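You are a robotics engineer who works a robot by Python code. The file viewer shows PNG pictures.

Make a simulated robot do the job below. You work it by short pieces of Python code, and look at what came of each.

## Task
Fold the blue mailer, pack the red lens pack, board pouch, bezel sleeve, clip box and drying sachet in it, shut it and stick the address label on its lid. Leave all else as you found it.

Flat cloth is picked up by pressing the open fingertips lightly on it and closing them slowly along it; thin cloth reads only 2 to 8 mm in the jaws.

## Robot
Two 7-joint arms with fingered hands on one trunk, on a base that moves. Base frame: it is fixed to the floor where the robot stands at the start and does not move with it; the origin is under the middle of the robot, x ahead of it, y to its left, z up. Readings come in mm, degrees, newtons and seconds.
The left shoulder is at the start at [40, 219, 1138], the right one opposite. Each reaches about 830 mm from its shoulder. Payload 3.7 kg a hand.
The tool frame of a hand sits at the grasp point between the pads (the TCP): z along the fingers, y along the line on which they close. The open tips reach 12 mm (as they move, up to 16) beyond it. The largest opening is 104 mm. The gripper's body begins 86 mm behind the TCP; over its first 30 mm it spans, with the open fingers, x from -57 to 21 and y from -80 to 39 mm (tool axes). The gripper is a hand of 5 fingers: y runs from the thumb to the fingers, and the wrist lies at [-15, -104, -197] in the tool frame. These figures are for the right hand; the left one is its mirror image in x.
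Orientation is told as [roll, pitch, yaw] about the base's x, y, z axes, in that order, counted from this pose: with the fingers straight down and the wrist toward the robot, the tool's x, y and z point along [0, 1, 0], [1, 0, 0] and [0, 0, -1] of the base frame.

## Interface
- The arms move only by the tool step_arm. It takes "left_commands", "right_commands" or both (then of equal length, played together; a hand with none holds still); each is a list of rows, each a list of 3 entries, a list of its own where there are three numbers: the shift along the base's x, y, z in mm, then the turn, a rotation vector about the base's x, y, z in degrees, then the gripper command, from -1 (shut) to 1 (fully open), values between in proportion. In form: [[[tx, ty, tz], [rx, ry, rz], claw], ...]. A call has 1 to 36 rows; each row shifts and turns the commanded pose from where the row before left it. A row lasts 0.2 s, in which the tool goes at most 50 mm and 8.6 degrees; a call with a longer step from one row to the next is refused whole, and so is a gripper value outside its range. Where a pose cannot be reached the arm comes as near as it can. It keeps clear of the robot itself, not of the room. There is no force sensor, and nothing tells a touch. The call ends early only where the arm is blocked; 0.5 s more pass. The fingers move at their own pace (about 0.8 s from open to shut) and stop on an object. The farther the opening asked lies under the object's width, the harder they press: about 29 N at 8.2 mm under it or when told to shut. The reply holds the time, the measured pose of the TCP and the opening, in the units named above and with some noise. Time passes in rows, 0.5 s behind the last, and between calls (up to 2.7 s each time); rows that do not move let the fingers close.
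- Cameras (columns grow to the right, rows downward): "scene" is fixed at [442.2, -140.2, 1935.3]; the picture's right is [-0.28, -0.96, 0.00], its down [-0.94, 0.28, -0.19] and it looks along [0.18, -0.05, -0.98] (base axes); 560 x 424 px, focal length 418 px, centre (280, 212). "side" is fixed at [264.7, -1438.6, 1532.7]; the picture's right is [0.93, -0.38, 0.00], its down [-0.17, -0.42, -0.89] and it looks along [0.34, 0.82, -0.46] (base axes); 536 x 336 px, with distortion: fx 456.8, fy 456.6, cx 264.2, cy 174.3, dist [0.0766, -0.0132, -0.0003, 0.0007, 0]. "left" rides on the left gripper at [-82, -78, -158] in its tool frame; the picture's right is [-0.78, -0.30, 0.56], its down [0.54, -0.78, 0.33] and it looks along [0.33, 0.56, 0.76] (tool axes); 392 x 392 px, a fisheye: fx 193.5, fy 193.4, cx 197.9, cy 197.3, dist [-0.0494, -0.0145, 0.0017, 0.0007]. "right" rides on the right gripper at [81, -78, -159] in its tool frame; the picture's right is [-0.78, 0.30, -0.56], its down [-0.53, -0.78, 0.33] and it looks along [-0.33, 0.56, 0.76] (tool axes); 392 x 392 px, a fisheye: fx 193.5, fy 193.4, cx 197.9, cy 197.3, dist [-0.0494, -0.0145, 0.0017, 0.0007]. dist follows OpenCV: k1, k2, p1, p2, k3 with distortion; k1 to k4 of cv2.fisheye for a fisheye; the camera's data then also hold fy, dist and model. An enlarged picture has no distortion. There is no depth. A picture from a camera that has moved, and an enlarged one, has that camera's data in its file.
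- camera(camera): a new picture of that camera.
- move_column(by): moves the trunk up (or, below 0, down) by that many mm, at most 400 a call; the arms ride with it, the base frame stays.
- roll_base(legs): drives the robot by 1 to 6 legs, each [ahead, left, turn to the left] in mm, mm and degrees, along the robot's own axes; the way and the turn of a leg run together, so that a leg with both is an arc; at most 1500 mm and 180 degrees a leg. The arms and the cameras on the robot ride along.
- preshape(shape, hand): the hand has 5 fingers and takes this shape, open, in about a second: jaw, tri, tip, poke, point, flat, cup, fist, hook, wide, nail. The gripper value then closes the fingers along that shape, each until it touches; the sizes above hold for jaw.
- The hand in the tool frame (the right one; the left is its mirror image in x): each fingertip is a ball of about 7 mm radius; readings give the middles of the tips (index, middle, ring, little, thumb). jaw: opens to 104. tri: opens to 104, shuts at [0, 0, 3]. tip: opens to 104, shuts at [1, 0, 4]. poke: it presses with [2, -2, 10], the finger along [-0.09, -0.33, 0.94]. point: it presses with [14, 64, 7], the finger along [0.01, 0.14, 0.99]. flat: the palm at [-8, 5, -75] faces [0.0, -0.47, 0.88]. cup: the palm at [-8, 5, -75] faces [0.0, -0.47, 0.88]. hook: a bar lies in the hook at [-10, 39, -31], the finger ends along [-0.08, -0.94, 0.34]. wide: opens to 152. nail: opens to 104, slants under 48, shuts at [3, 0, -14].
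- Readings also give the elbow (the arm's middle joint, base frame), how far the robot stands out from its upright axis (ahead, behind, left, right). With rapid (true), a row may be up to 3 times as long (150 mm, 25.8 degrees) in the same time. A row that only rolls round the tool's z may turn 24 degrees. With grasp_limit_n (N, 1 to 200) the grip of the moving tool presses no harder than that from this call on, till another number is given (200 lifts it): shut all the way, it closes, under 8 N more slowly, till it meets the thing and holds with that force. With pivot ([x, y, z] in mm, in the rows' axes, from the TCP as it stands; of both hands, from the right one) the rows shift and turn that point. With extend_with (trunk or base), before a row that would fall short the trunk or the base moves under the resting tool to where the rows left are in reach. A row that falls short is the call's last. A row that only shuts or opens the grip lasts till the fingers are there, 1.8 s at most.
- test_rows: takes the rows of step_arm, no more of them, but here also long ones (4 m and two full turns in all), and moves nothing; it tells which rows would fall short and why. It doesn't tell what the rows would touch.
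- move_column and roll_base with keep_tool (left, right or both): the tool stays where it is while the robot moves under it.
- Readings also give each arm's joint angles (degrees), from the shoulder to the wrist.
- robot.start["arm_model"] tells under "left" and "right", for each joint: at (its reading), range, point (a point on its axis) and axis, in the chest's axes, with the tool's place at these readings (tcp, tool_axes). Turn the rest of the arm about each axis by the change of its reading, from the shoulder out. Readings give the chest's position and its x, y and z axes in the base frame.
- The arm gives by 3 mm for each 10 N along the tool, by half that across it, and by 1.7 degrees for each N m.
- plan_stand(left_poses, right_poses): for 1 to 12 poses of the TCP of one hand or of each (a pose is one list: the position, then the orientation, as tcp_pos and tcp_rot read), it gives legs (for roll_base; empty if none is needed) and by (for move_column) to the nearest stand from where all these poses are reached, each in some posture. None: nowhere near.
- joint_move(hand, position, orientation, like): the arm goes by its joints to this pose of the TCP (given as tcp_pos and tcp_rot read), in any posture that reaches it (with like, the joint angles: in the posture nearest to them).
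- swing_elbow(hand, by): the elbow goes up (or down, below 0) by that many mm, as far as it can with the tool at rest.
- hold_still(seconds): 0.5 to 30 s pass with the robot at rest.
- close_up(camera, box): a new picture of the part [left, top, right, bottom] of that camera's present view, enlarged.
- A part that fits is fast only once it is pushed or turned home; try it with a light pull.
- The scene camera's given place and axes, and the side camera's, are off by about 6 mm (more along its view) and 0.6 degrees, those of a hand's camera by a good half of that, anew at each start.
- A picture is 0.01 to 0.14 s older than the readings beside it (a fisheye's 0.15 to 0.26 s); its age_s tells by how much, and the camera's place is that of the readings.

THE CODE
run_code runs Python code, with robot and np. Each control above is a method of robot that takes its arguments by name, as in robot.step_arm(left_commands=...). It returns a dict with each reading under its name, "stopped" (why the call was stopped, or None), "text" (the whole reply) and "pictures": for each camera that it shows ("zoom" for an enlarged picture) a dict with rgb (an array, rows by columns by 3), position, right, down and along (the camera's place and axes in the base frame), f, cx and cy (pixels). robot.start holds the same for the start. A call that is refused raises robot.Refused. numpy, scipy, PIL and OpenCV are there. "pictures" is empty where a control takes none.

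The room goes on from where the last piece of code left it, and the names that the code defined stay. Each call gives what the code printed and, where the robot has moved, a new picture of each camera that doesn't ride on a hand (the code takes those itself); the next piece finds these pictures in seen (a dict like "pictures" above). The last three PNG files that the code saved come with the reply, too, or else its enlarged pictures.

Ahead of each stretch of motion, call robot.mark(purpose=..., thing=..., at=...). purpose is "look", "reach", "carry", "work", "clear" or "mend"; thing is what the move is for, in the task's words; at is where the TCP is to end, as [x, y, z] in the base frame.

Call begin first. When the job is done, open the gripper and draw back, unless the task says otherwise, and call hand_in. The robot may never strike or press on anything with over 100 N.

Request:
begin()

```text
The code runs in /workdir/runs/start0.
clock: 0.0
left_tcp_pos: [586.1, 72.9, 1063.3]
left_tcp_rot: [0.0, 0.2, 0.0]
left_opening: 103.8
left_shape: jaw
left_fingertips: [[-6.8, 58.5, 2.8], [10.9, 58.3, 3.9], [28.1, 60.0, 0.0], [43.0, 56.5, -19.2], [0.2, -59.0, 1.6]]
left_joint angles: [81.7, 17.5, -53.1, 86.0, 44.8, -101.7, 49.1]
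left_elbow: [346.8, 296.4, 1102.7]
right_tcp_pos: [421.8, -252.9, 1117.2]
right_tcp_rot: [0.1, 0.0, 0.0]
right_opening: 103.6
right_shape: jaw
right_fingertips: [[5.6, 58.4, 2.8], [-10.9, 58.7, 4.1], [-28.5, 58.8, 0.8], [-43.0, 57.1, -19.0], [0.2, -58.6, 1.8]]
right_joint angles: [81.0, 54.8, -38.1, 121.9, -106.0, 112.0, -127.7]
right_elbow: [233.6, -469.7, 1119.6]
trunk travel left (down, up): [-375.0, 96.0]
robot x, y, heading: [-1.0, 0.1, -0.1]
stands out: [662.0, 359.0, 375.0, 551.0]
chest position: [2.9, -2.1, 1136.7]
chest axes: [[1.0, 0.0, -0.0024], [0.0, 1.0, 0.001], [0.0024, -0.001, 1.0]]
at 0 s; pictures: scene, side
```

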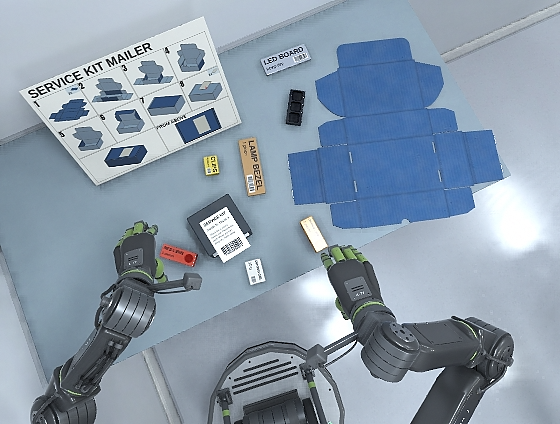

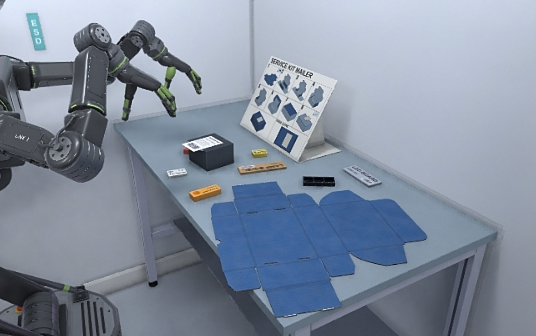

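```python
from PIL import Image
import cv2
print(robot.start.keys())
def save(p,name,s=1):
    im=Image.fromarray(np.asarray(p['rgb']).astype(np.uint8))
    if s!=1: im=im.resize((int(im.width*s),int(im.height*s)),Image.LANCZOS)
    im.save(name)
def cu(cam,box,name=None,s=1):
    r=robot.close_up(camera=cam,box=box)
    p=r['pictures']['zoom']
    if name: save(p,name,s)
    return p
p=cu('scene',[10,10,250,190],'a.png'); print(p['rgb'].shape, {k:v for k,v in p.items() if k!='rgb'})
p=cu('scene',[280,25,515,240],'b.png')
p=cu('scene',[150,120,340,300],'c.png')
print(robot.start['arm_model'])
```

```text
dict_keys(['stopped', 'text', 'clock', 'left_tcp_pos', 'left_tcp_rot', 'left_opening', 'left_shape', 'left_fingertips', 'left_joint angles', 'left_elbow', 'right_tcp_pos', 'right_tcp_rot', 'right_opening', 'right_shape', 'right_fingertips', 'right_joint angles', 'right_elbow', 'trunk travel left (down, up)', 'robot x, y, heading', 'stands out', 'chest position', 'chest axes', 'pictures', 'arm_model'])
(424, 560, 3) {'position': array([ 442.2, -140.2, 1935.3]), 'right': array([-0.2809, -0.9597,  0.    ]), 'down': array([-0.942 ,  0.2757, -0.1915]), 'along': array([ 0.1838, -0.0538, -0.9815]), 'f': 974.3, 'cx': 630.0, 'cy': 473.3, 'age_s': 0.084}
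{'left': {'at': [81.67, 17.47, -53.08, 86.02, 44.79, -101.72, 49.1], 'range': [[-66.0, 170.0], [-23.0, 147.0], [-147.0, 147.0], [2.0, 144.0], [-164.0, 164.0], [-115.0, 115.0], [-172.0, 172.0]], 'point': [[37.3, 151.8, 0.5], [37.3, 220.3, 0.5], [127.2, 248.9, -12.5], [343.3, 300.3, -31.5], [398.0, 238.0, 16.5], [475.2, 90.8, 126.1], [508.5, 90.8, 82.3]], 'axis': [[0.0, -1.0, 0.001], [0.1425, 0.001, 0.9898], [-0.9441, -0.3001, 0.1362], [0.0646, -0.5738, -0.8164], [-0.3879, 0.7394, -0.5503], [-0.6019, -0.6554, -0.4563], [-0.6047, 0.0009, 0.7964]], 'slides': [False, False, False, False, False, False, False], 'tcp': [580.4, 75.6, -70.7], 'tool_axes': [[-0.0001, 1.0, -0.0012], [1.0, 0.0001, 0.0037], [0.0037, -0.0012, -1.0]]}, 'right': {'at': [81.01, 54.81, -38.06, 121.94, -105.99, 112.04, -127.66], 'range': [[-66.0, 170.0], [-23.0, 147.0], [-147.0, 147.0], [2.0, 144.0], [-164.0, 164.0], [-115.0, 115.0], [-172.0, 172.0]], 'point': [[37.3, -149.4, 0.8], [37.3, -218.0, 0.9], [91.5, -295.7, -7.5], [230.3, -470.1, -13.0], [267.5, -411.4, 53.0], [312.1, -265.1, 180.5], [345.4, -265.2, 136.7]], 'axis': [[0.0, -1.0, 0.001], [-0.1539, -0.001, -0.9881], [0.5695, -0.8173, -0.0879], [-0.5409, -0.4531, 0.7086], [0.2241, 0.7345, 0.6406], [-0.6304, 0.6105, -0.4795], [0.6048, -0.0009, -0.7964]], 'slides': [False, False, False, False, False, False, False], 'tcp': [417.3, -250.4, -16.4], 'tool_axes': [[0.0, 1.0, -0.001], [1.0, 0.0, 0.0038], [0.0038, -0.001, -1.0]]}}
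at 0 s; pictures: a.png, b.png, c.png
```

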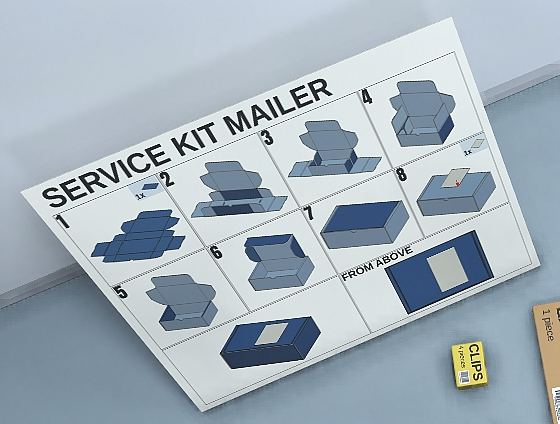

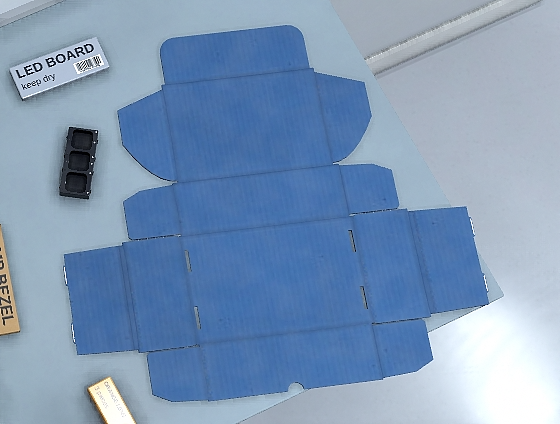

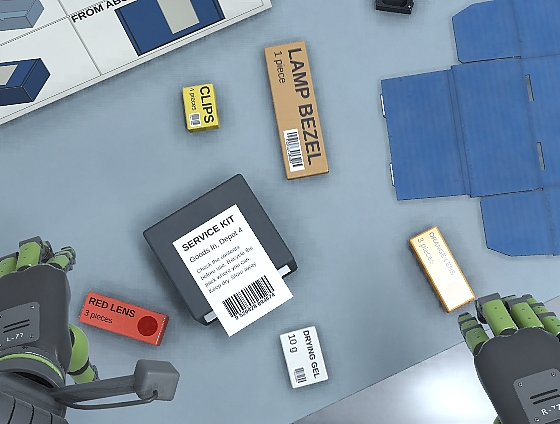

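```python
p=cu('scene',[30,75,135,155],'a.png',2)
p=cu('scene',[125,35,230,115],'b.png',2)
p=cu('scene',[95,95,235,180],'c.png',2)
```

```text
at 0 s; pictures: a.png, b.png, c.png
```

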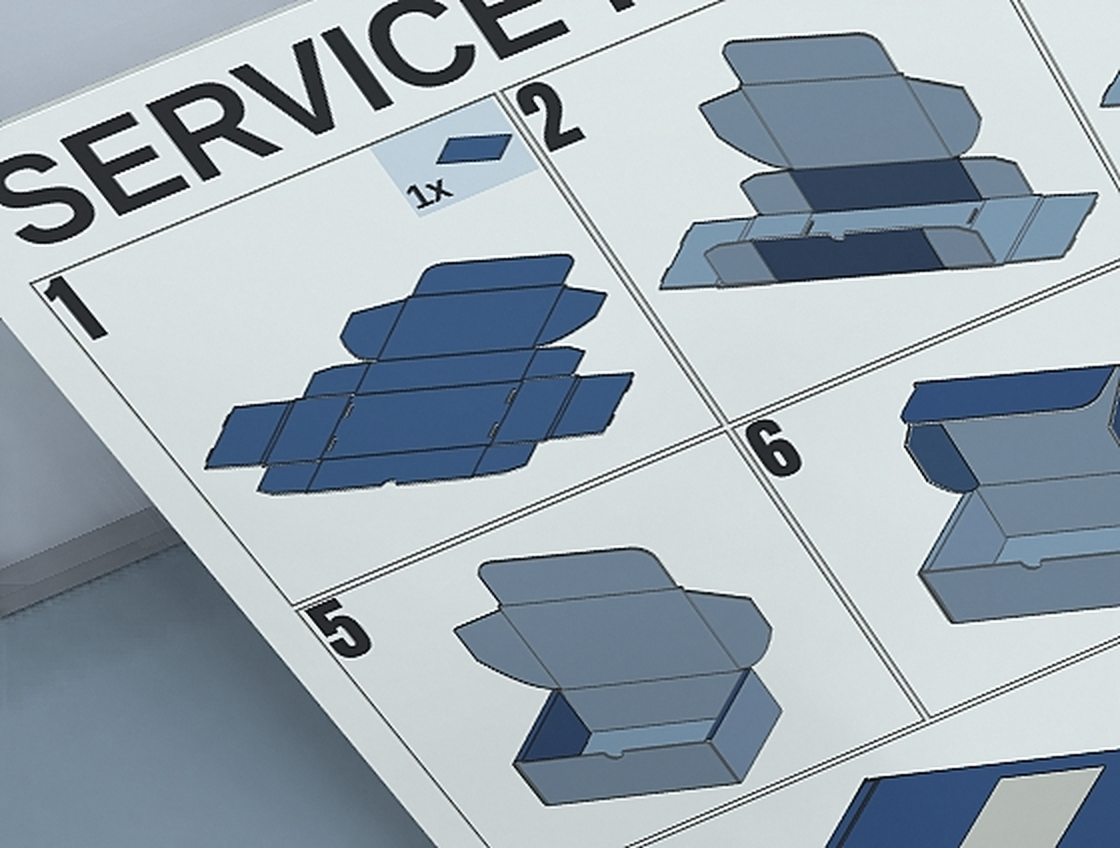

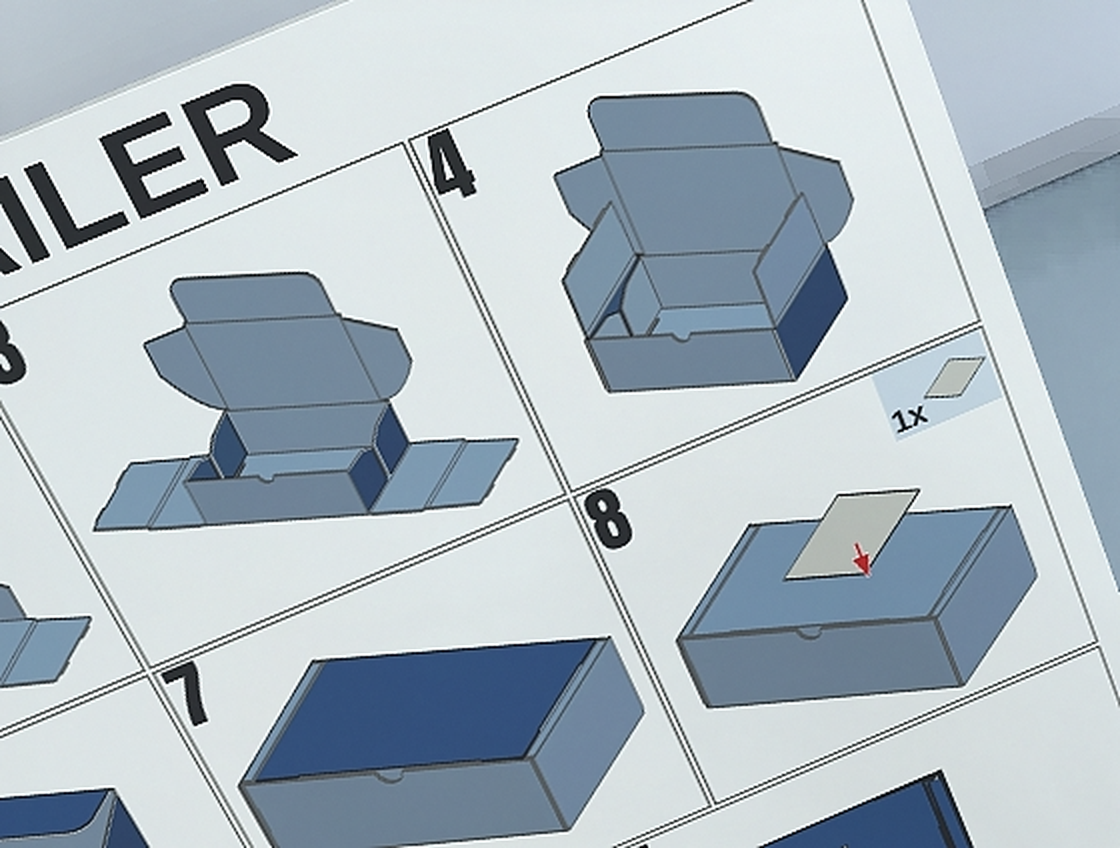

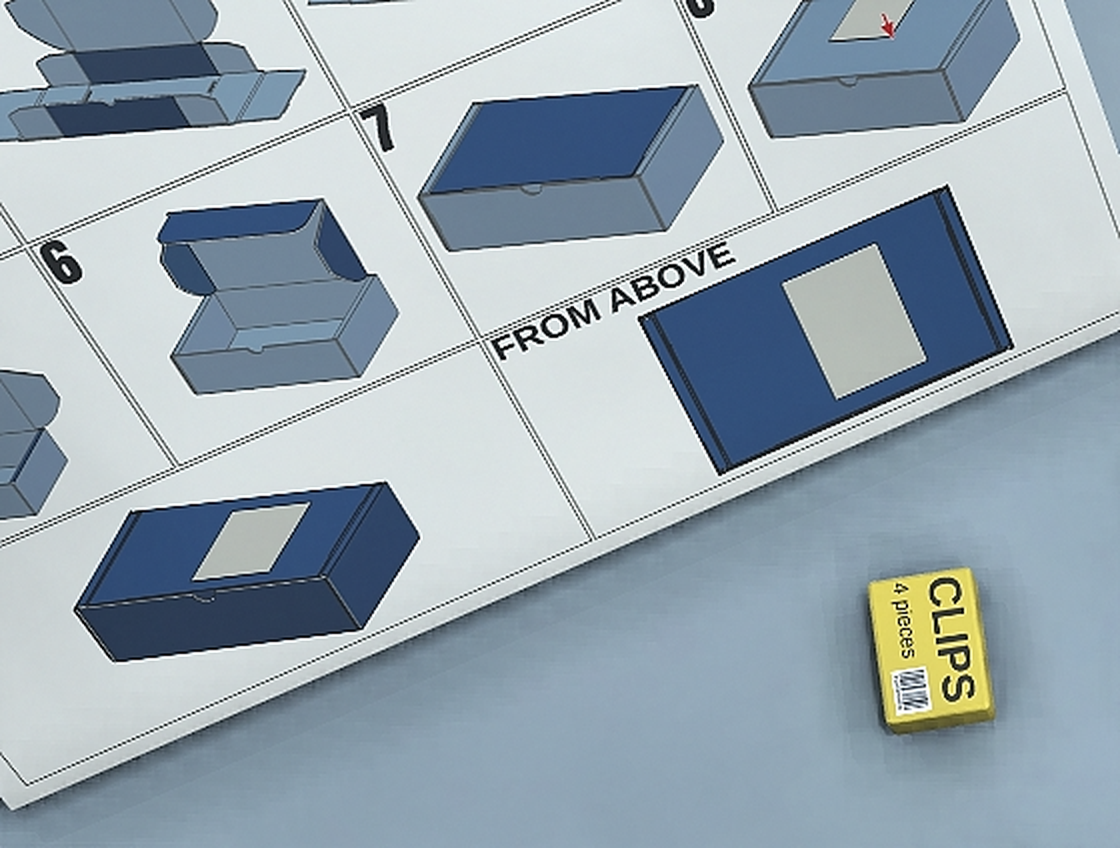

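```python
p=cu('side',[200,170,440,325],'a.png',2)
p=cu('side',[155,115,295,210],'b.png',2)
p=cu('side',[235,50,355,170],'c.png',2)
```

```text
at 0 s; pictures: a.png, b.png, c.png
```

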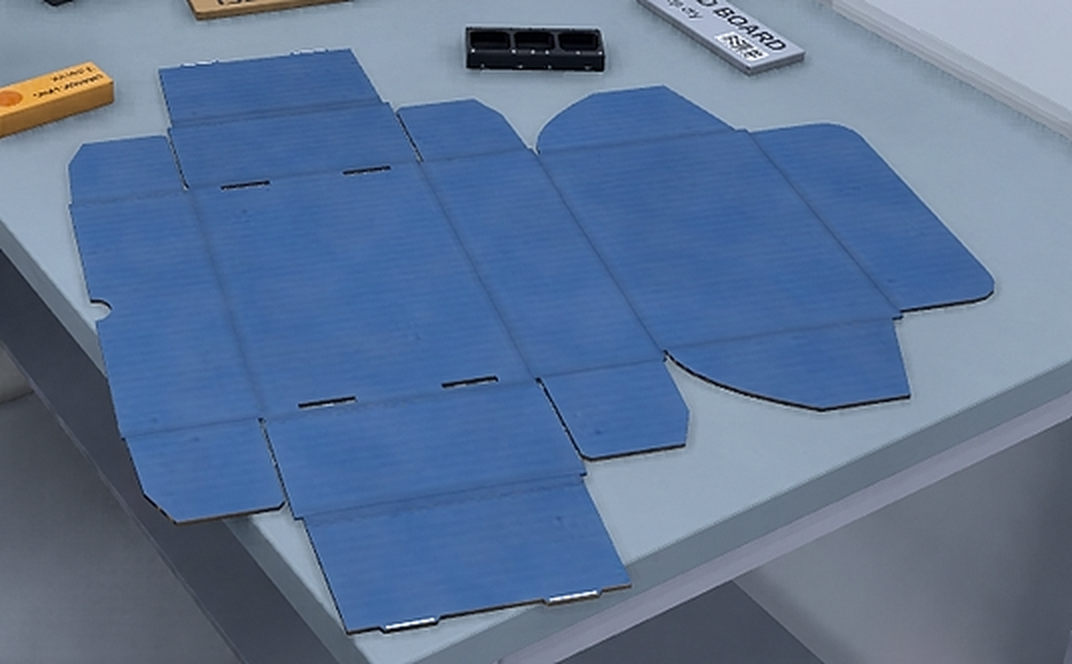

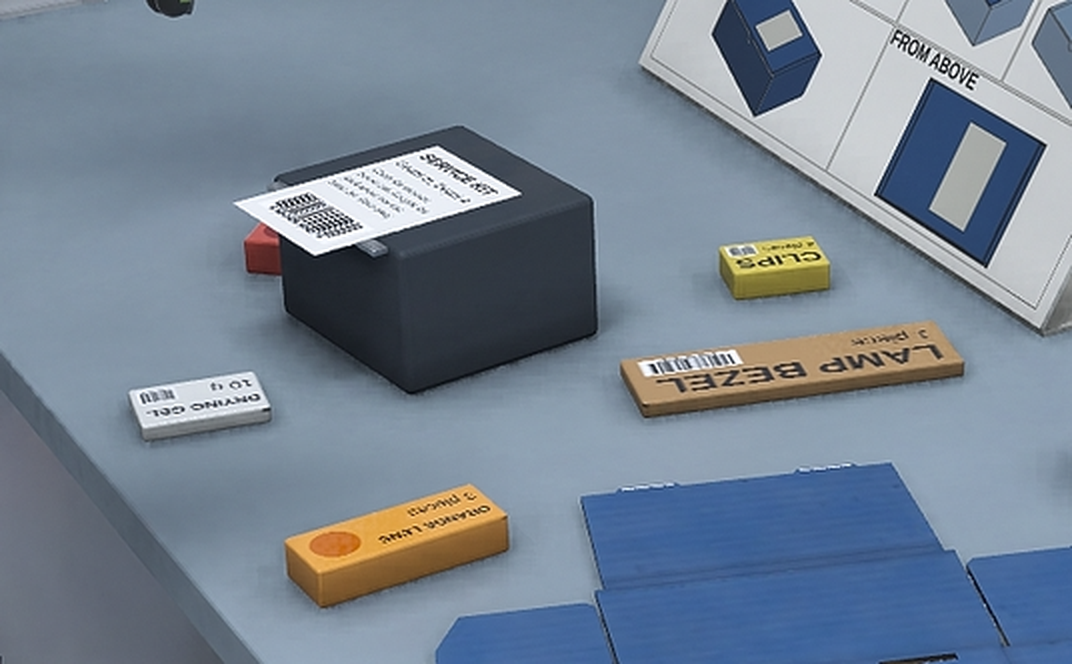

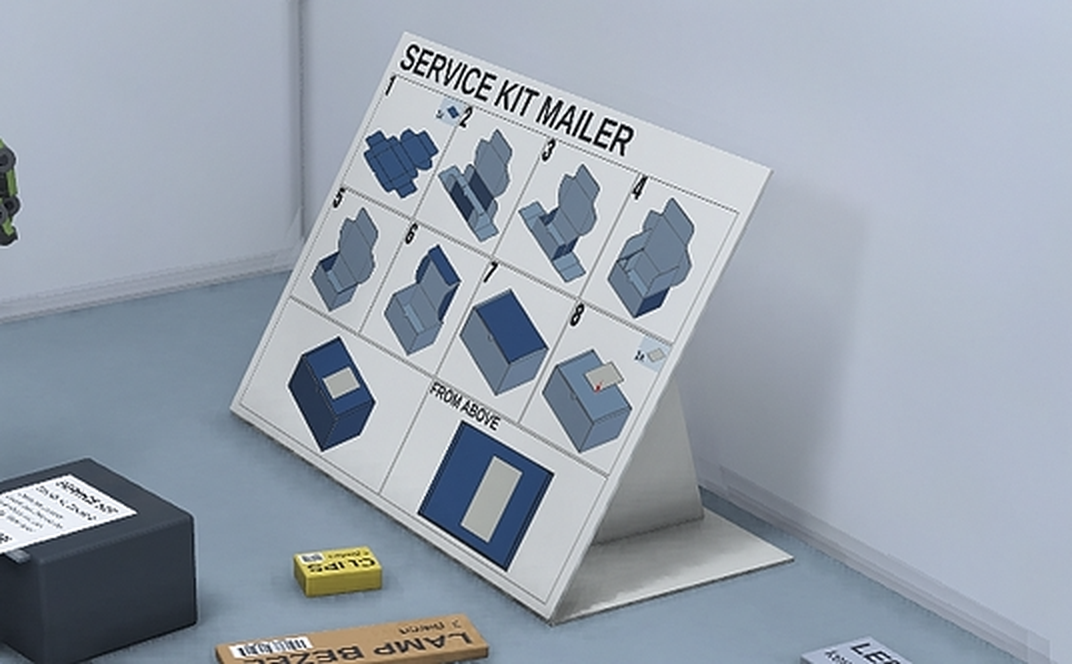

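```python
from scipy.spatial.transform import Rotation as Rot
def cam(c,name=None,s=2):
    r=robot.camera(camera=c)
    p=r['pictures'][c]
    if name: save(p,name,s)
    return p
pl=cam('left','a.png'); pr=cam('right','b.png')
print({k:v for k,v in pl.items() if k!='rgb'})
print({k:v for k,v in pr.items() if k!='rgb'})
print({k:v for k,v in robot.start['pictures']['side'].items() if k!='rgb'})
print({k:v for k,v in robot.start['pictures']['scene'].items() if k!='rgb'})
```

```text
{'position': array([ 507.2,   -7.4, 1222.2]), 'right': array([-0.2964, -0.7756, -0.5573]), 'down': array([-0.777 ,  0.5351, -0.3314]), 'along': array([ 0.5553,  0.3349, -0.7612]), 'f': 193.5, 'cx': 197.9, 'cy': 197.3, 'fy': 193.4, 'dist': array([-0.0494, -0.0145,  0.0017,  0.0007]), 'model': 'fisheye', 'age_s': 0.204}
{'position': array([ 343.4, -171.6, 1276.6]), 'right': array([ 0.2976, -0.7768,  0.555 ]), 'down': array([-0.7767, -0.535 , -0.3323]), 'along': array([ 0.5551, -0.3321, -0.7625]), 'f': 193.5, 'cx': 197.9, 'cy': 197.3, 'fy': 193.4, 'dist': array([-0.0494, -0.0145,  0.0017,  0.0007]), 'model': 'fisheye', 'age_s': 0.223}
{'position': array([  264.7, -1438.6,  1532.7]), 'right': array([ 0.9263, -0.3768,  0.    ]), 'down': array([-0.1717, -0.4221, -0.8902]), 'along': array([ 0.3354,  0.8245, -0.4556]), 'f': 456.8, 'cx': 264.2, 'cy': 174.3, 'fy': 456.6, 'dist': array([ 0.0766, -0.0132, -0.0003,  0.0007,  0.    ]), 'model': 'radial', 'age_s': 0.046}
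{'position': array([ 442.2, -140.2, 1935.3]), 'right': array([-0.2809, -0.9597,  0.    ]), 'down': array([-0.942 ,  0.2757, -0.1915]), 'along': array([ 0.1838, -0.0538, -0.9815]), 'f': 417.6, 'cx': 280.0, 'cy': 212.0, 'age_s': 0.084}
at 0 s; pictures: a.png, b.png
```

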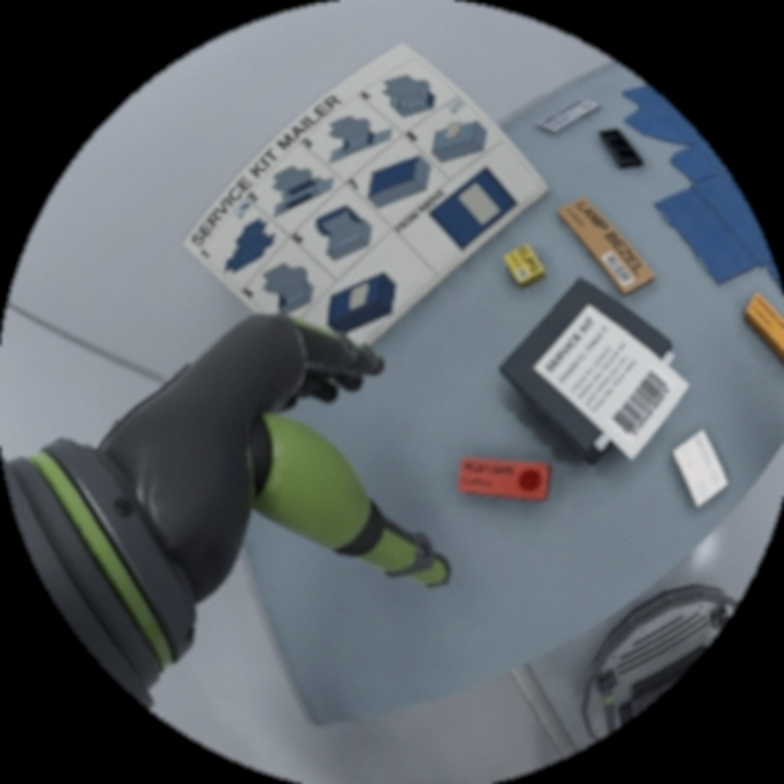

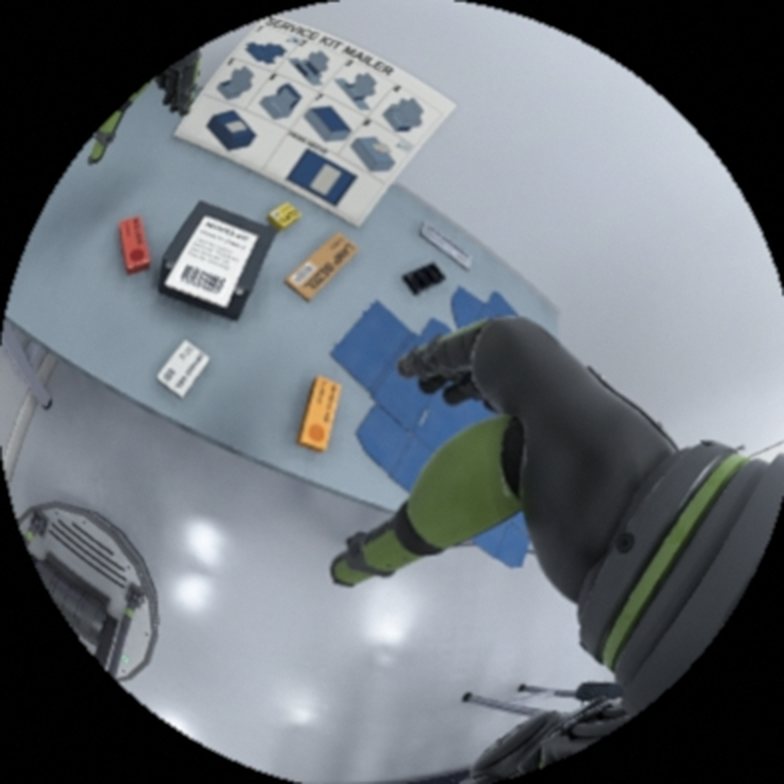

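```python
def ray(p,u,v):
    f=p['f']; fy=p.get('fy',f)
    x=(u-p['cx'])/f; y=(v-p['cy'])/fy
    m=p.get('model',None)
    if m=='fisheye':
        K=np.array([[f,0,p['cx']],[0,fy,p['cy']],[0,0,1.]])
        rd=np.hypot(x,y); th=rd; k=p['dist']
        for _ in range(30):
            g=th*(1+k[0]*th**2+k[1]*th**4+k[2]*th**6+k[3]*th**8)-rd
            dg=1+3*k[0]*th**2+5*k[1]*th**4+7*k[2]*th**6+9*k[3]*th**8
            th-=g/dg
        d=np.array([np.sin(th)*x/max(rd,1e-9),np.sin(th)*y/max(rd,1e-9),np.cos(th)])
    elif m=='radial':
        K=np.array([[f,0,p['cx']],[0,fy,p['cy']],[0,0,1.]])
        q=cv2.undistortPoints(np.array([[[u,v]]],float),K,np.array(p['dist']))[0,0]
        d=np.array([q[0],q[1],1])
    else: d=np.array([x,y,1])
    w=d[0]*np.array(p['right'])+d[1]*np.array(p['down'])+d[2]*np.array(p['along'])
    return np.array(p['position'],float), w/np.linalg.norm(w)
def proj(p,X):
    X=np.atleast_2d(np.array(X,float))-np.array(p['position'])
    c=np.stack([X@np.array(p['right']),X@np.array(p['down']),X@np.array(p['along'])],1)
    f=p['f']; fy=p.get('fy',f); m=p.get('model',None)
    if m=='fisheye':
        r=np.hypot(c[:,0],c[:,1]); th=np.arctan2(r,c[:,2]); k=p['dist']
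        td=th*(1+k[0]*th**2+k[1]*th**4+k[2]*th**6+k[3]*th**8)
        x=c[:,0]/np.maximum(r,1e-9)*td; y=c[:,1]/np.maximum(r,1e-9)*td
    else:
        x=c[:,0]/c[:,2]; y=c[:,1]/c[:,2]
        if m=='radial':
            k=p['dist']; r2=x*x+y*y; s=1+k[0]*r2+k[1]*r2**2+k[4]*r2**3
            x,y=x*s+2*k[2]*x*y+k[3]*(r2+2*x*x), y*s+k[2]*(r2+2*y*y)+2*k[3]*x*y
    return np.stack([x*f+p['cx'],y*fy+p['cy']],1)
def onz(p,u,v,z):
    o,d=ray(p,u,v); return o+d*(z-o[2])/d[2]
def tri(obs):
    A=np.zeros((3,3)); b=np.zeros(3); rs=[]
    for p,u,v in obs:
        o,d=ray(p,u,v); M=np.eye(3)-np.outer(d,d); A+=M; b+=M@o; rs.append((o,M))
    X=np.linalg.solve(A,b)
    return X,[float(np.linalg.norm(M@(X-o))) for o,M in rs]
np.set_printoptions(precision=1,suppress=True,linewidth=160)
from PIL import ImageDraw
def grid(p,name,s=2,step=50):
    im=Image.fromarray(np.asarray(p['rgb']).astype(np.uint8)).resize((int(p['rgb'].shape[1]*s),int(p['rgb'].shape[0]*s)),Image.LANCZOS)
    im.save(name)
Z1=cu('scene',[280,120,400,235],'a.png',2)
Z2=cu('scene',[395,115,515,230],'b.png',2)
Z3=cu('scene',[305,28,455,135],'c.png',2)
```

```text
at 0 s; pictures: a.png, b.png, c.png
```

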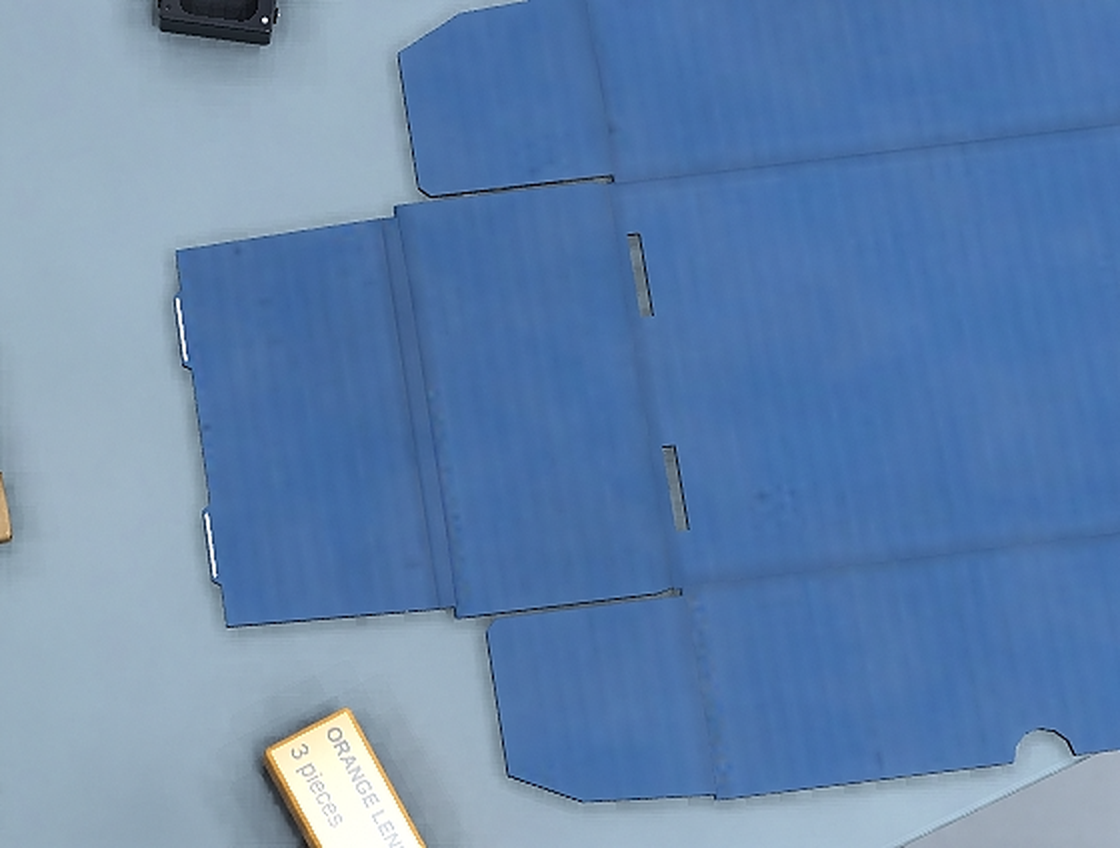

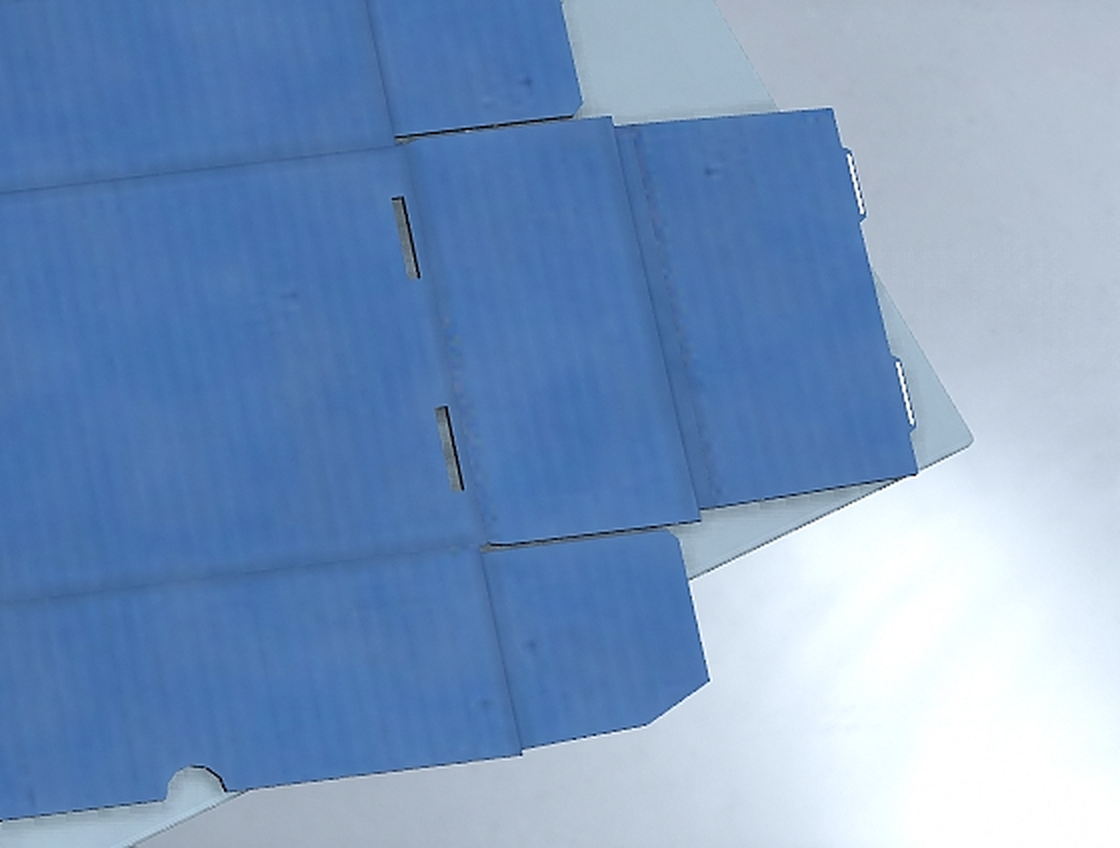

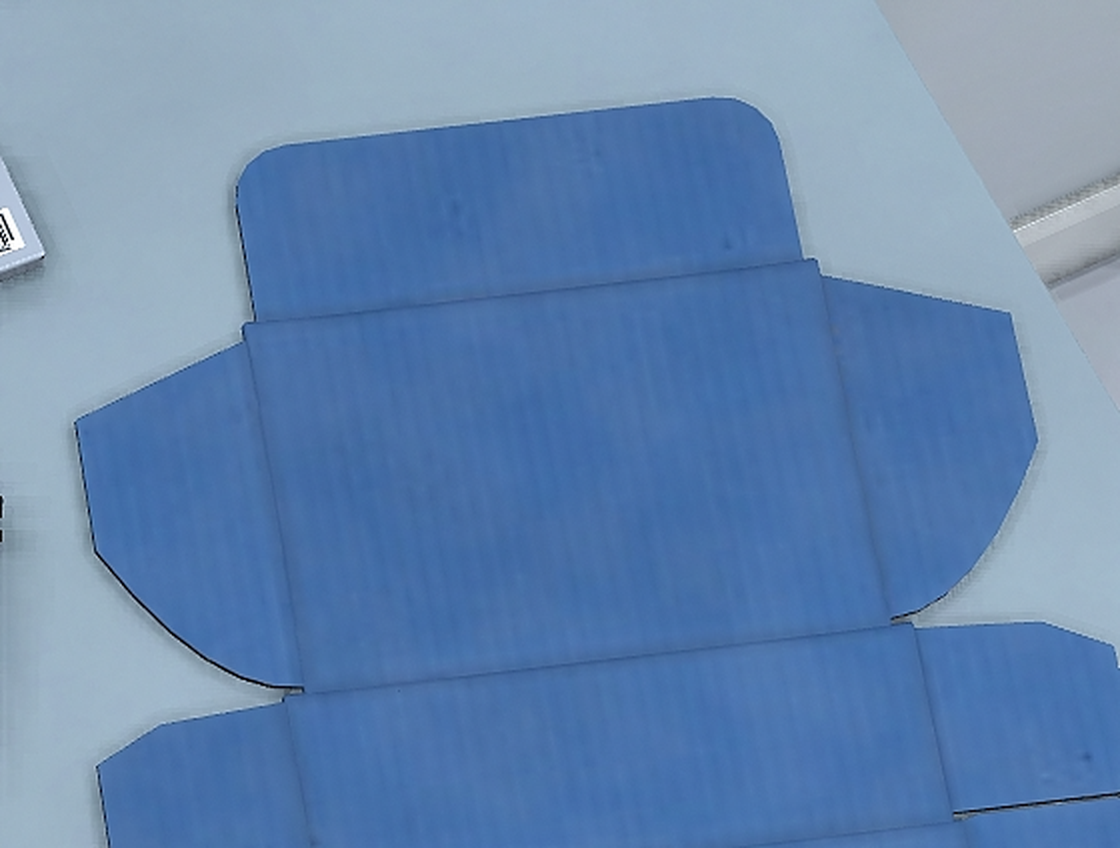

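```python
S1=cu('side',[205,175,325,250],'a.png',2)
S2=cu('side',[215,245,365,330],'b.png',2)
S3=cu('side',[310,185,440,275],'c.png',2)
print(S1['rgb'].shape)
```

```text
(332, 536, 3)
at 0 s; pictures: a.png, b.png, c.png
```

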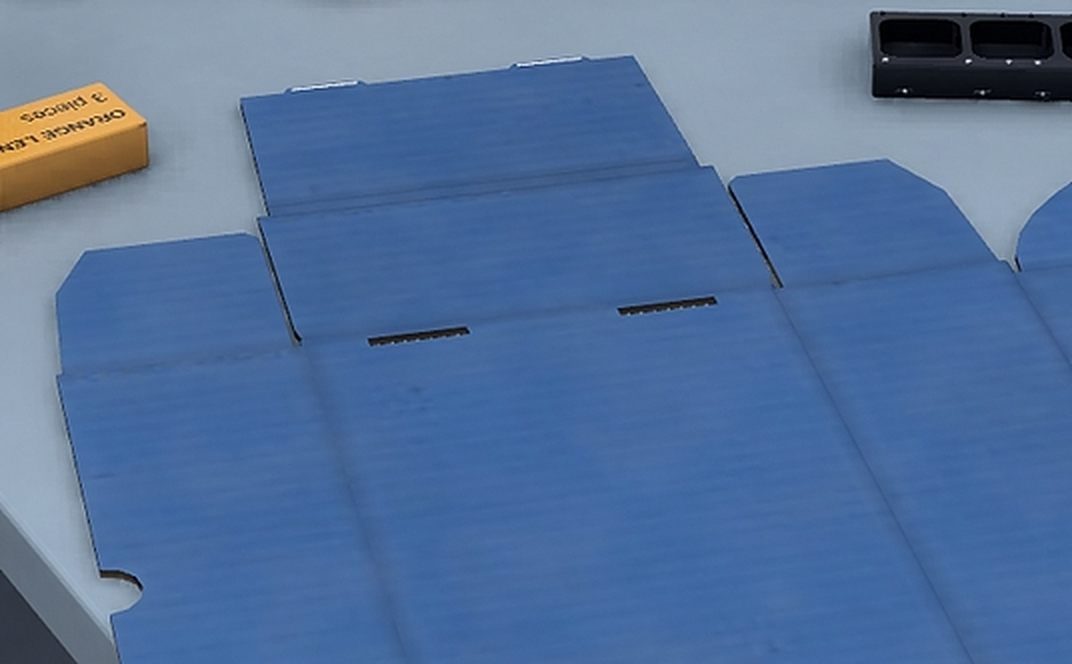

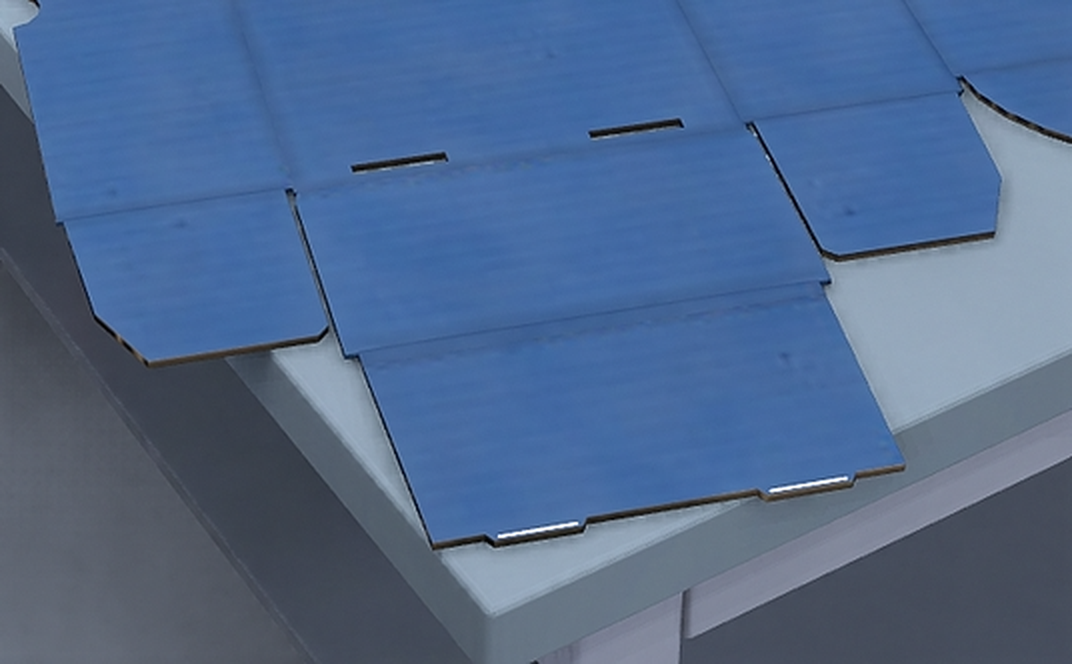

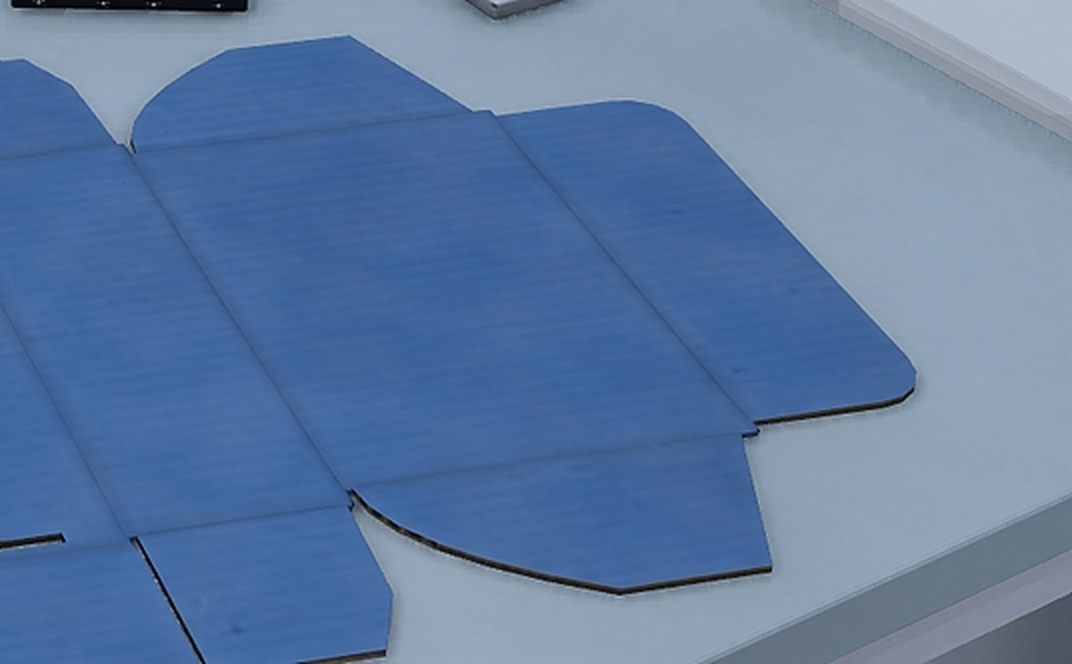

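```python
pairs={
'L_roll_back':((Z1,177,251),(S1,634,57)),
'L_roll_front':((Z1,227,626),(S1,241,99)),
'L_wall_back':((Z1,395,207),(S1,714,167)),
'L_wall_front':((Z1,455,617),(S1,258,218)),
'FL_ear_out':((Z1,508,775),(S1,85,252)),
'FL_ear_out2':((Z1,582,801),(S1,56,295)),
'F_topL':((Z1,717,798),(S1,58,376)),
'R_roll_back':((Z2,833,109),(S2,905,464)),
'R_roll_front':((Z2,917,473),(S2,433,543)),
'R_wall_back':((Z2,611,117),(S2,831,280)),
'R_wall_front':((Z2,700,520),(S2,344,355)),
'FR_ear_out':((Z2,709,680),(S2,147,361)),
'FR_ear_out2':((Z2,648,724),(S2,94,312)),
'F_topR':((Z2,522,754),(S2,57,221)),
'wingL_1':((Z3,76,423),(S3,350,37)),
'wingL_2':((Z3,95,551),(S3,229,50)),
'wingR_1':((Z3,1011,313),(S3,772,566)),
'wingR_2':((Z3,1038,440),(S3,622,588)),
'lid_L':((Z3,244,324),(S3,491,111)),
'lid_R':((Z3,817,259),(S3,759,430)),
'tablecorner':((Z2,974,443),(S2,487,615)),
}
for k,(a,b) in pairs.items():
    X,e=tri([(a[0],a[1]/2,a[2]/2),(b[0],b[1]/2,b[2]/2)])
    print(k,X,np.round(e,1))
```

```text
L_roll_back [ 788.1 -264.5  851.5] [4.9 4.9]
L_roll_front [ 647.4 -241.7  851.3] [5.1 5.1]
L_wall_back [ 782.1 -346.7  850.6] [4.8 4.8]
L_wall_front [ 627.2 -321.4  850.6] [5.6 5.6]
FL_ear_out [ 566.9 -322.3  851.1] [5.6 5.6]
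FL_ear_out2 [ 550.6 -344.7  851. ] [5.6 5.6]
F_topL [ 537.9 -391.2  850.6] [5.8 5.8]
R_roll_back [ 696.9 -822.4  849.4] [6.1 6.1]
R_roll_front [ 556.4 -799.8  849.3] [6.8 6.8]
R_wall_back [ 717.4 -742.1  849.1] [5.9 5.9]
R_wall_front [ 562.2 -717.4  849.5] [6.7 6.7]
FR_ear_out [ 505.4 -698.5  850.4] [7. 7.]
FR_ear_out2 [ 496.8 -671.6  850.8] [6.6 6.6]
F_topR [ 499.4 -624.7  850.3] [6.5 6.5]
wingL_1 [ 972.8 -398.5  851. ] [4.2 4.2]
wingL_2 [ 920.7 -389.8  851.4] [4.6 4.6]
wingR_1 [ 915.7 -752.4  849.7] [5.4 5.4]
wingR_2 [ 863.7 -743.8  849.9] [5.4 5.4]
lid_L [ 993.6 -471.6  850.7] [4.5 4.5]
lid_R [ 958.1 -689.4  849.9] [4.9 4.9]
tablecorner [ 561.5 -826.6  845. ] [7. 7.]
at 0 s; pictures: none, as the robot has not moved
```

```python
pts={
'L_roll_back':(Z1,177,251),'L_roll_front':(Z1,227,626),'L_wall_back':(Z1,395,207),'L_wall_front':(Z1,455,617),
'L_strip_back':(Z1,381,219),'L_strip_front':(Z1,437,608),
'L_tab1a':(Z1,175,297),'L_tab1b':(Z1,184,365),'L_tab2a':(Z1,204,512),'L_tab2b':(Z1,213,580),
'FL_ear_out':(Z1,508,775),'FL_ear_out2':(Z1,582,801),'FL_ear_in':(Z1,486,633),'FL_ear_in2':(Z1,496,620),'FL_root':(Z1,681,595),'F_topL':(Z1,717,798),
'BL_root':(Z1,613,181),'BL_ear1':(Z1,431,196),'BL_ear2':(Z1,419,187),'BL_ear3':(Z1,399,54),'BL_ear4':(Z1,461,14),
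'slotL1a':(Z1,628,235),'slotL1b':(Z1,639,234),'slotL1c':(Z1,653,315),'slotL2a':(Z1,663,447),'slotL2b':(Z1,675,446),'slotL2c':(Z1,689,529),
'Lcrease':(Z1,650,400),'Fcrease':(Z1,900,557),'Bcrease':(Z1,900,151),
'notchL':(Z1,1014,762),'notchR':(Z1,1075,755),'notchB':(Z1,1042,729),
'R_roll_back':(Z2,833,109),'R_roll_front':(Z2,917,473),'R_wall_back':(Z2,611,117),'R_wall_front':(Z2,700,520),
'R_strip_back':(Z2,634,126),'R_strip_front':(Z2,718,506),
'FR_ear_out':(Z2,709,680),'FR_ear_out2':(Z2,648,724),'F_topR':(Z2,522,754),'FR_root':(Z2,482,549),'BR_root':(Z2,396,140),
'slotR1a':(Z2,392,198),'slotR1b':(Z2,403,197),'slotR1c':(Z2,420,277),'slotR2a':(Z2,436,408),'slotR2b':(Z2,447,406),'slotR2c':(Z2,464,489),
'Rcrease':(Z2,450,350),
'wingL_1':(Z3,76,423),'wingL_2':(Z3,95,551),'wingL_0':(Z3,245,343),'wingL_3':(Z3,200,655),'wingL_4':(Z3,302,689),'wingR_1':(Z3,1011,313),'wingR_2':(Z3,1038,440),'lid_L':(Z3,244,324),'lid_R':(Z3,817,259),
'B_topL':(Z3,284,697),'B_topR':(Z3,913,623),'lidhingeR':(Z3,892,620),'tuckL':(Z3,255,321),'tuckR':(Z3,803,259),'tuckTop':(Z3,500,120),'tuckL2':(Z3,237,190),'tuckL3':(Z3,285,145),
}
W={k:onz(p,u/2,v/2,850.3) for k,(p,u,v) in pts.items()}
d=(W['L_roll_back']+W['L_roll_front']-W['R_roll_back']-W['R_roll_front']); d[2]=0; eu=d/np.linalg.norm(d); ev=np.array([eu[1],-eu[0],0])
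O=(W['L_wall_back']+W['L_wall_front']+W['R_wall_back']+W['R_wall_front'])/4
print(O,eu*1000,ev*1000,np.degrees(np.arctan2(ev[1],ev[0])))
for k,X in W.items(): print(k, np.round([(X-O)@ev,(X-O)@eu],1))
for nm,(p,u,v) in {'corner':(Z2,974,443),'frontedge':(Z2,130,848),'frontedge2':(Z1,900,848),'right':(Z2,715,0),'right2':(Z3,877,0)}.items():
    X=onz(p,u/2,v/2,847); print(nm,X,np.round([(X-O)@ev,(X-O)@eu],1))
```

```text
[ 677.9 -533.4  850.3] [159.5 987.2   0. ] [ 987.2 -159.5    0. ] -9.175437928381344
L_roll_back [ 71.4 282.6]
L_roll_front [-71.2 282.8]
L_wall_back [ 78.2 200.4]
L_wall_front [-78.1 200.8]
L_strip_back [ 74.3 206.2]
L_strip_front [-74.  206.8]
L_tab1a [ 53.9 285.6]
L_tab1b [ 27.7 285.6]
L_tab2a [-28.2 285.5]
L_tab2b [-53.7 285.6]
FL_ear_out [-137.5  190.4]
FL_ear_out2 [-150.1  165.7]
FL_ear_in [-85.3 190.6]
FL_ear_in2 [-81.  186.3]
FL_root [-80.2 118.7]
F_topL [-155.   117.8]
BL_root [ 78.2 118.7]
BL_ear1 [ 80.8 186.5]
BL_ear2 [ 84.8 190.4]
BL_ear3 [137.5 190.4]
BL_ear4 [150.4 165.1]
slotL1a [ 56.8 116.5]
slotL1b [ 56.7 112.4]
slotL1c [ 25.2 112.2]
slotL2a [-24.8 116.5]
slotL2b [-25.  112.1]
slotL2c [-56.4 112. ]
Lcrease [ -6.7 118.4]
Fcrease [-76.1  37.9]
Bcrease [76.6 11.2]
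notchL [-155.3   10.5]
notchR [-155.5  -11.6]
notchB [-144.8   -1.6]
R_roll_back [  70.9 -283.5]
R_roll_front [ -70.7 -282.8]
R_wall_back [  78.1 -200.6]
R_wall_front [ -78.2 -200.6]
R_strip_back [  73.5 -208.4]
R_strip_front [ -73.9 -208.2]
FR_ear_out [-136.9 -191.2]
FR_ear_out2 [-150. -166.]
F_topR [-155.1 -119. ]
FR_root [ -79.1 -119.8]
BR_root [  79.1 -119.2]
slotR1a [  56.9 -113.4]
slotR1b [  56.8 -117.5]
slotR1c [  25.4 -117.7]
slotR2a [ -24.7 -113.7]
slotR2b [ -24.5 -117.8]
slotR2c [ -56.1 -117.8]
Rcrease [  -3.6 -123.1]
wingL_1 [274.7 179.3]
wingL_2 [222.3 179.5]
wingL_0 [299.3 111. ]
wingL_3 [176.2 146.7]
wingL_4 [158.2 111.1]
wingR_1 [ 275.4 -180. ]
wingR_2 [ 222.7 -179.7]
lid_L [307.2 110.2]
lid_R [ 306.8 -110.9]
B_topL [155.9 118.2]
B_topR [ 155.8 -118.8]
lidhingeR [ 158.  -111.3]
tuckL [307.9 105.9]
tuckR [ 307.4 -105.6]
tuckTop [379.8  -0.6]
tuckL2 [363.  104.4]
tuckL3 [379.6  83.2]
corner [ 568.1 -827.8  847. ] [ -61.5 -308.1]
frontedge [ 513.3 -481.1  847. ] [-170.8   25.4]
frontedge2 [ 508.6 -450.1  847. ] [-180.5   55.3]
right [ 756.7 -800.3  847. ] [ 120.3 -250.9]
right2 [1062.5 -753.6  847. ] [ 414.7 -156.1]
at 0 s; pictures: none, as the robot has not moved
```

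```python
R0=np.array([[0,1,0],[1,0,0],[0,0,-1.]]).T
def rpy2R(rpy): return Rot.from_euler('xyz',rpy,degrees=True).as_matrix()@R0
def R2rpy(R): return Rot.from_matrix(R@R0.T).as_euler('xyz',degrees=True)
st=robot.start
def tips(st,h):
    R=rpy2R(st[h+'_tcp_rot']); return np.array(st[h+'_tcp_pos'])+np.array(st[h+'_fingertips'])@R.T
def overlay(p,name,P=None,lines=None,s=2,col=(255,0,0),r=3):
    im=Image.fromarray(np.asarray(p['rgb']).astype(np.uint8)); im=im.resize((int(im.width*s),int(im.height*s)),Image.LANCZOS)
    d=ImageDraw.Draw(im)
    if P is not None:
        for u,v in proj(p,P)*s: d.ellipse([u-r,v-r,u+r,v+r],outline=col)
    if lines is not None:
        for L in lines:
            q=proj(p,L)*s; d.line([tuple(x) for x in q],fill=(255,255,0),width=1)
    im.save(name)
H1=cu('side',[115,50,215,125]); overlay(H1,'a.png',np.vstack([tips(st,'left'),tips(st,'right')]))
H2=cu('scene',[305,230,405,320]); overlay(H2,'b.png',tips(st,'right'))
H3=cu('scene',[100,210,210,300]); overlay(H3,'c.png',tips(st,'left'))
```

```text
at 0 s; pictures: a.png, b.png, c.png
```

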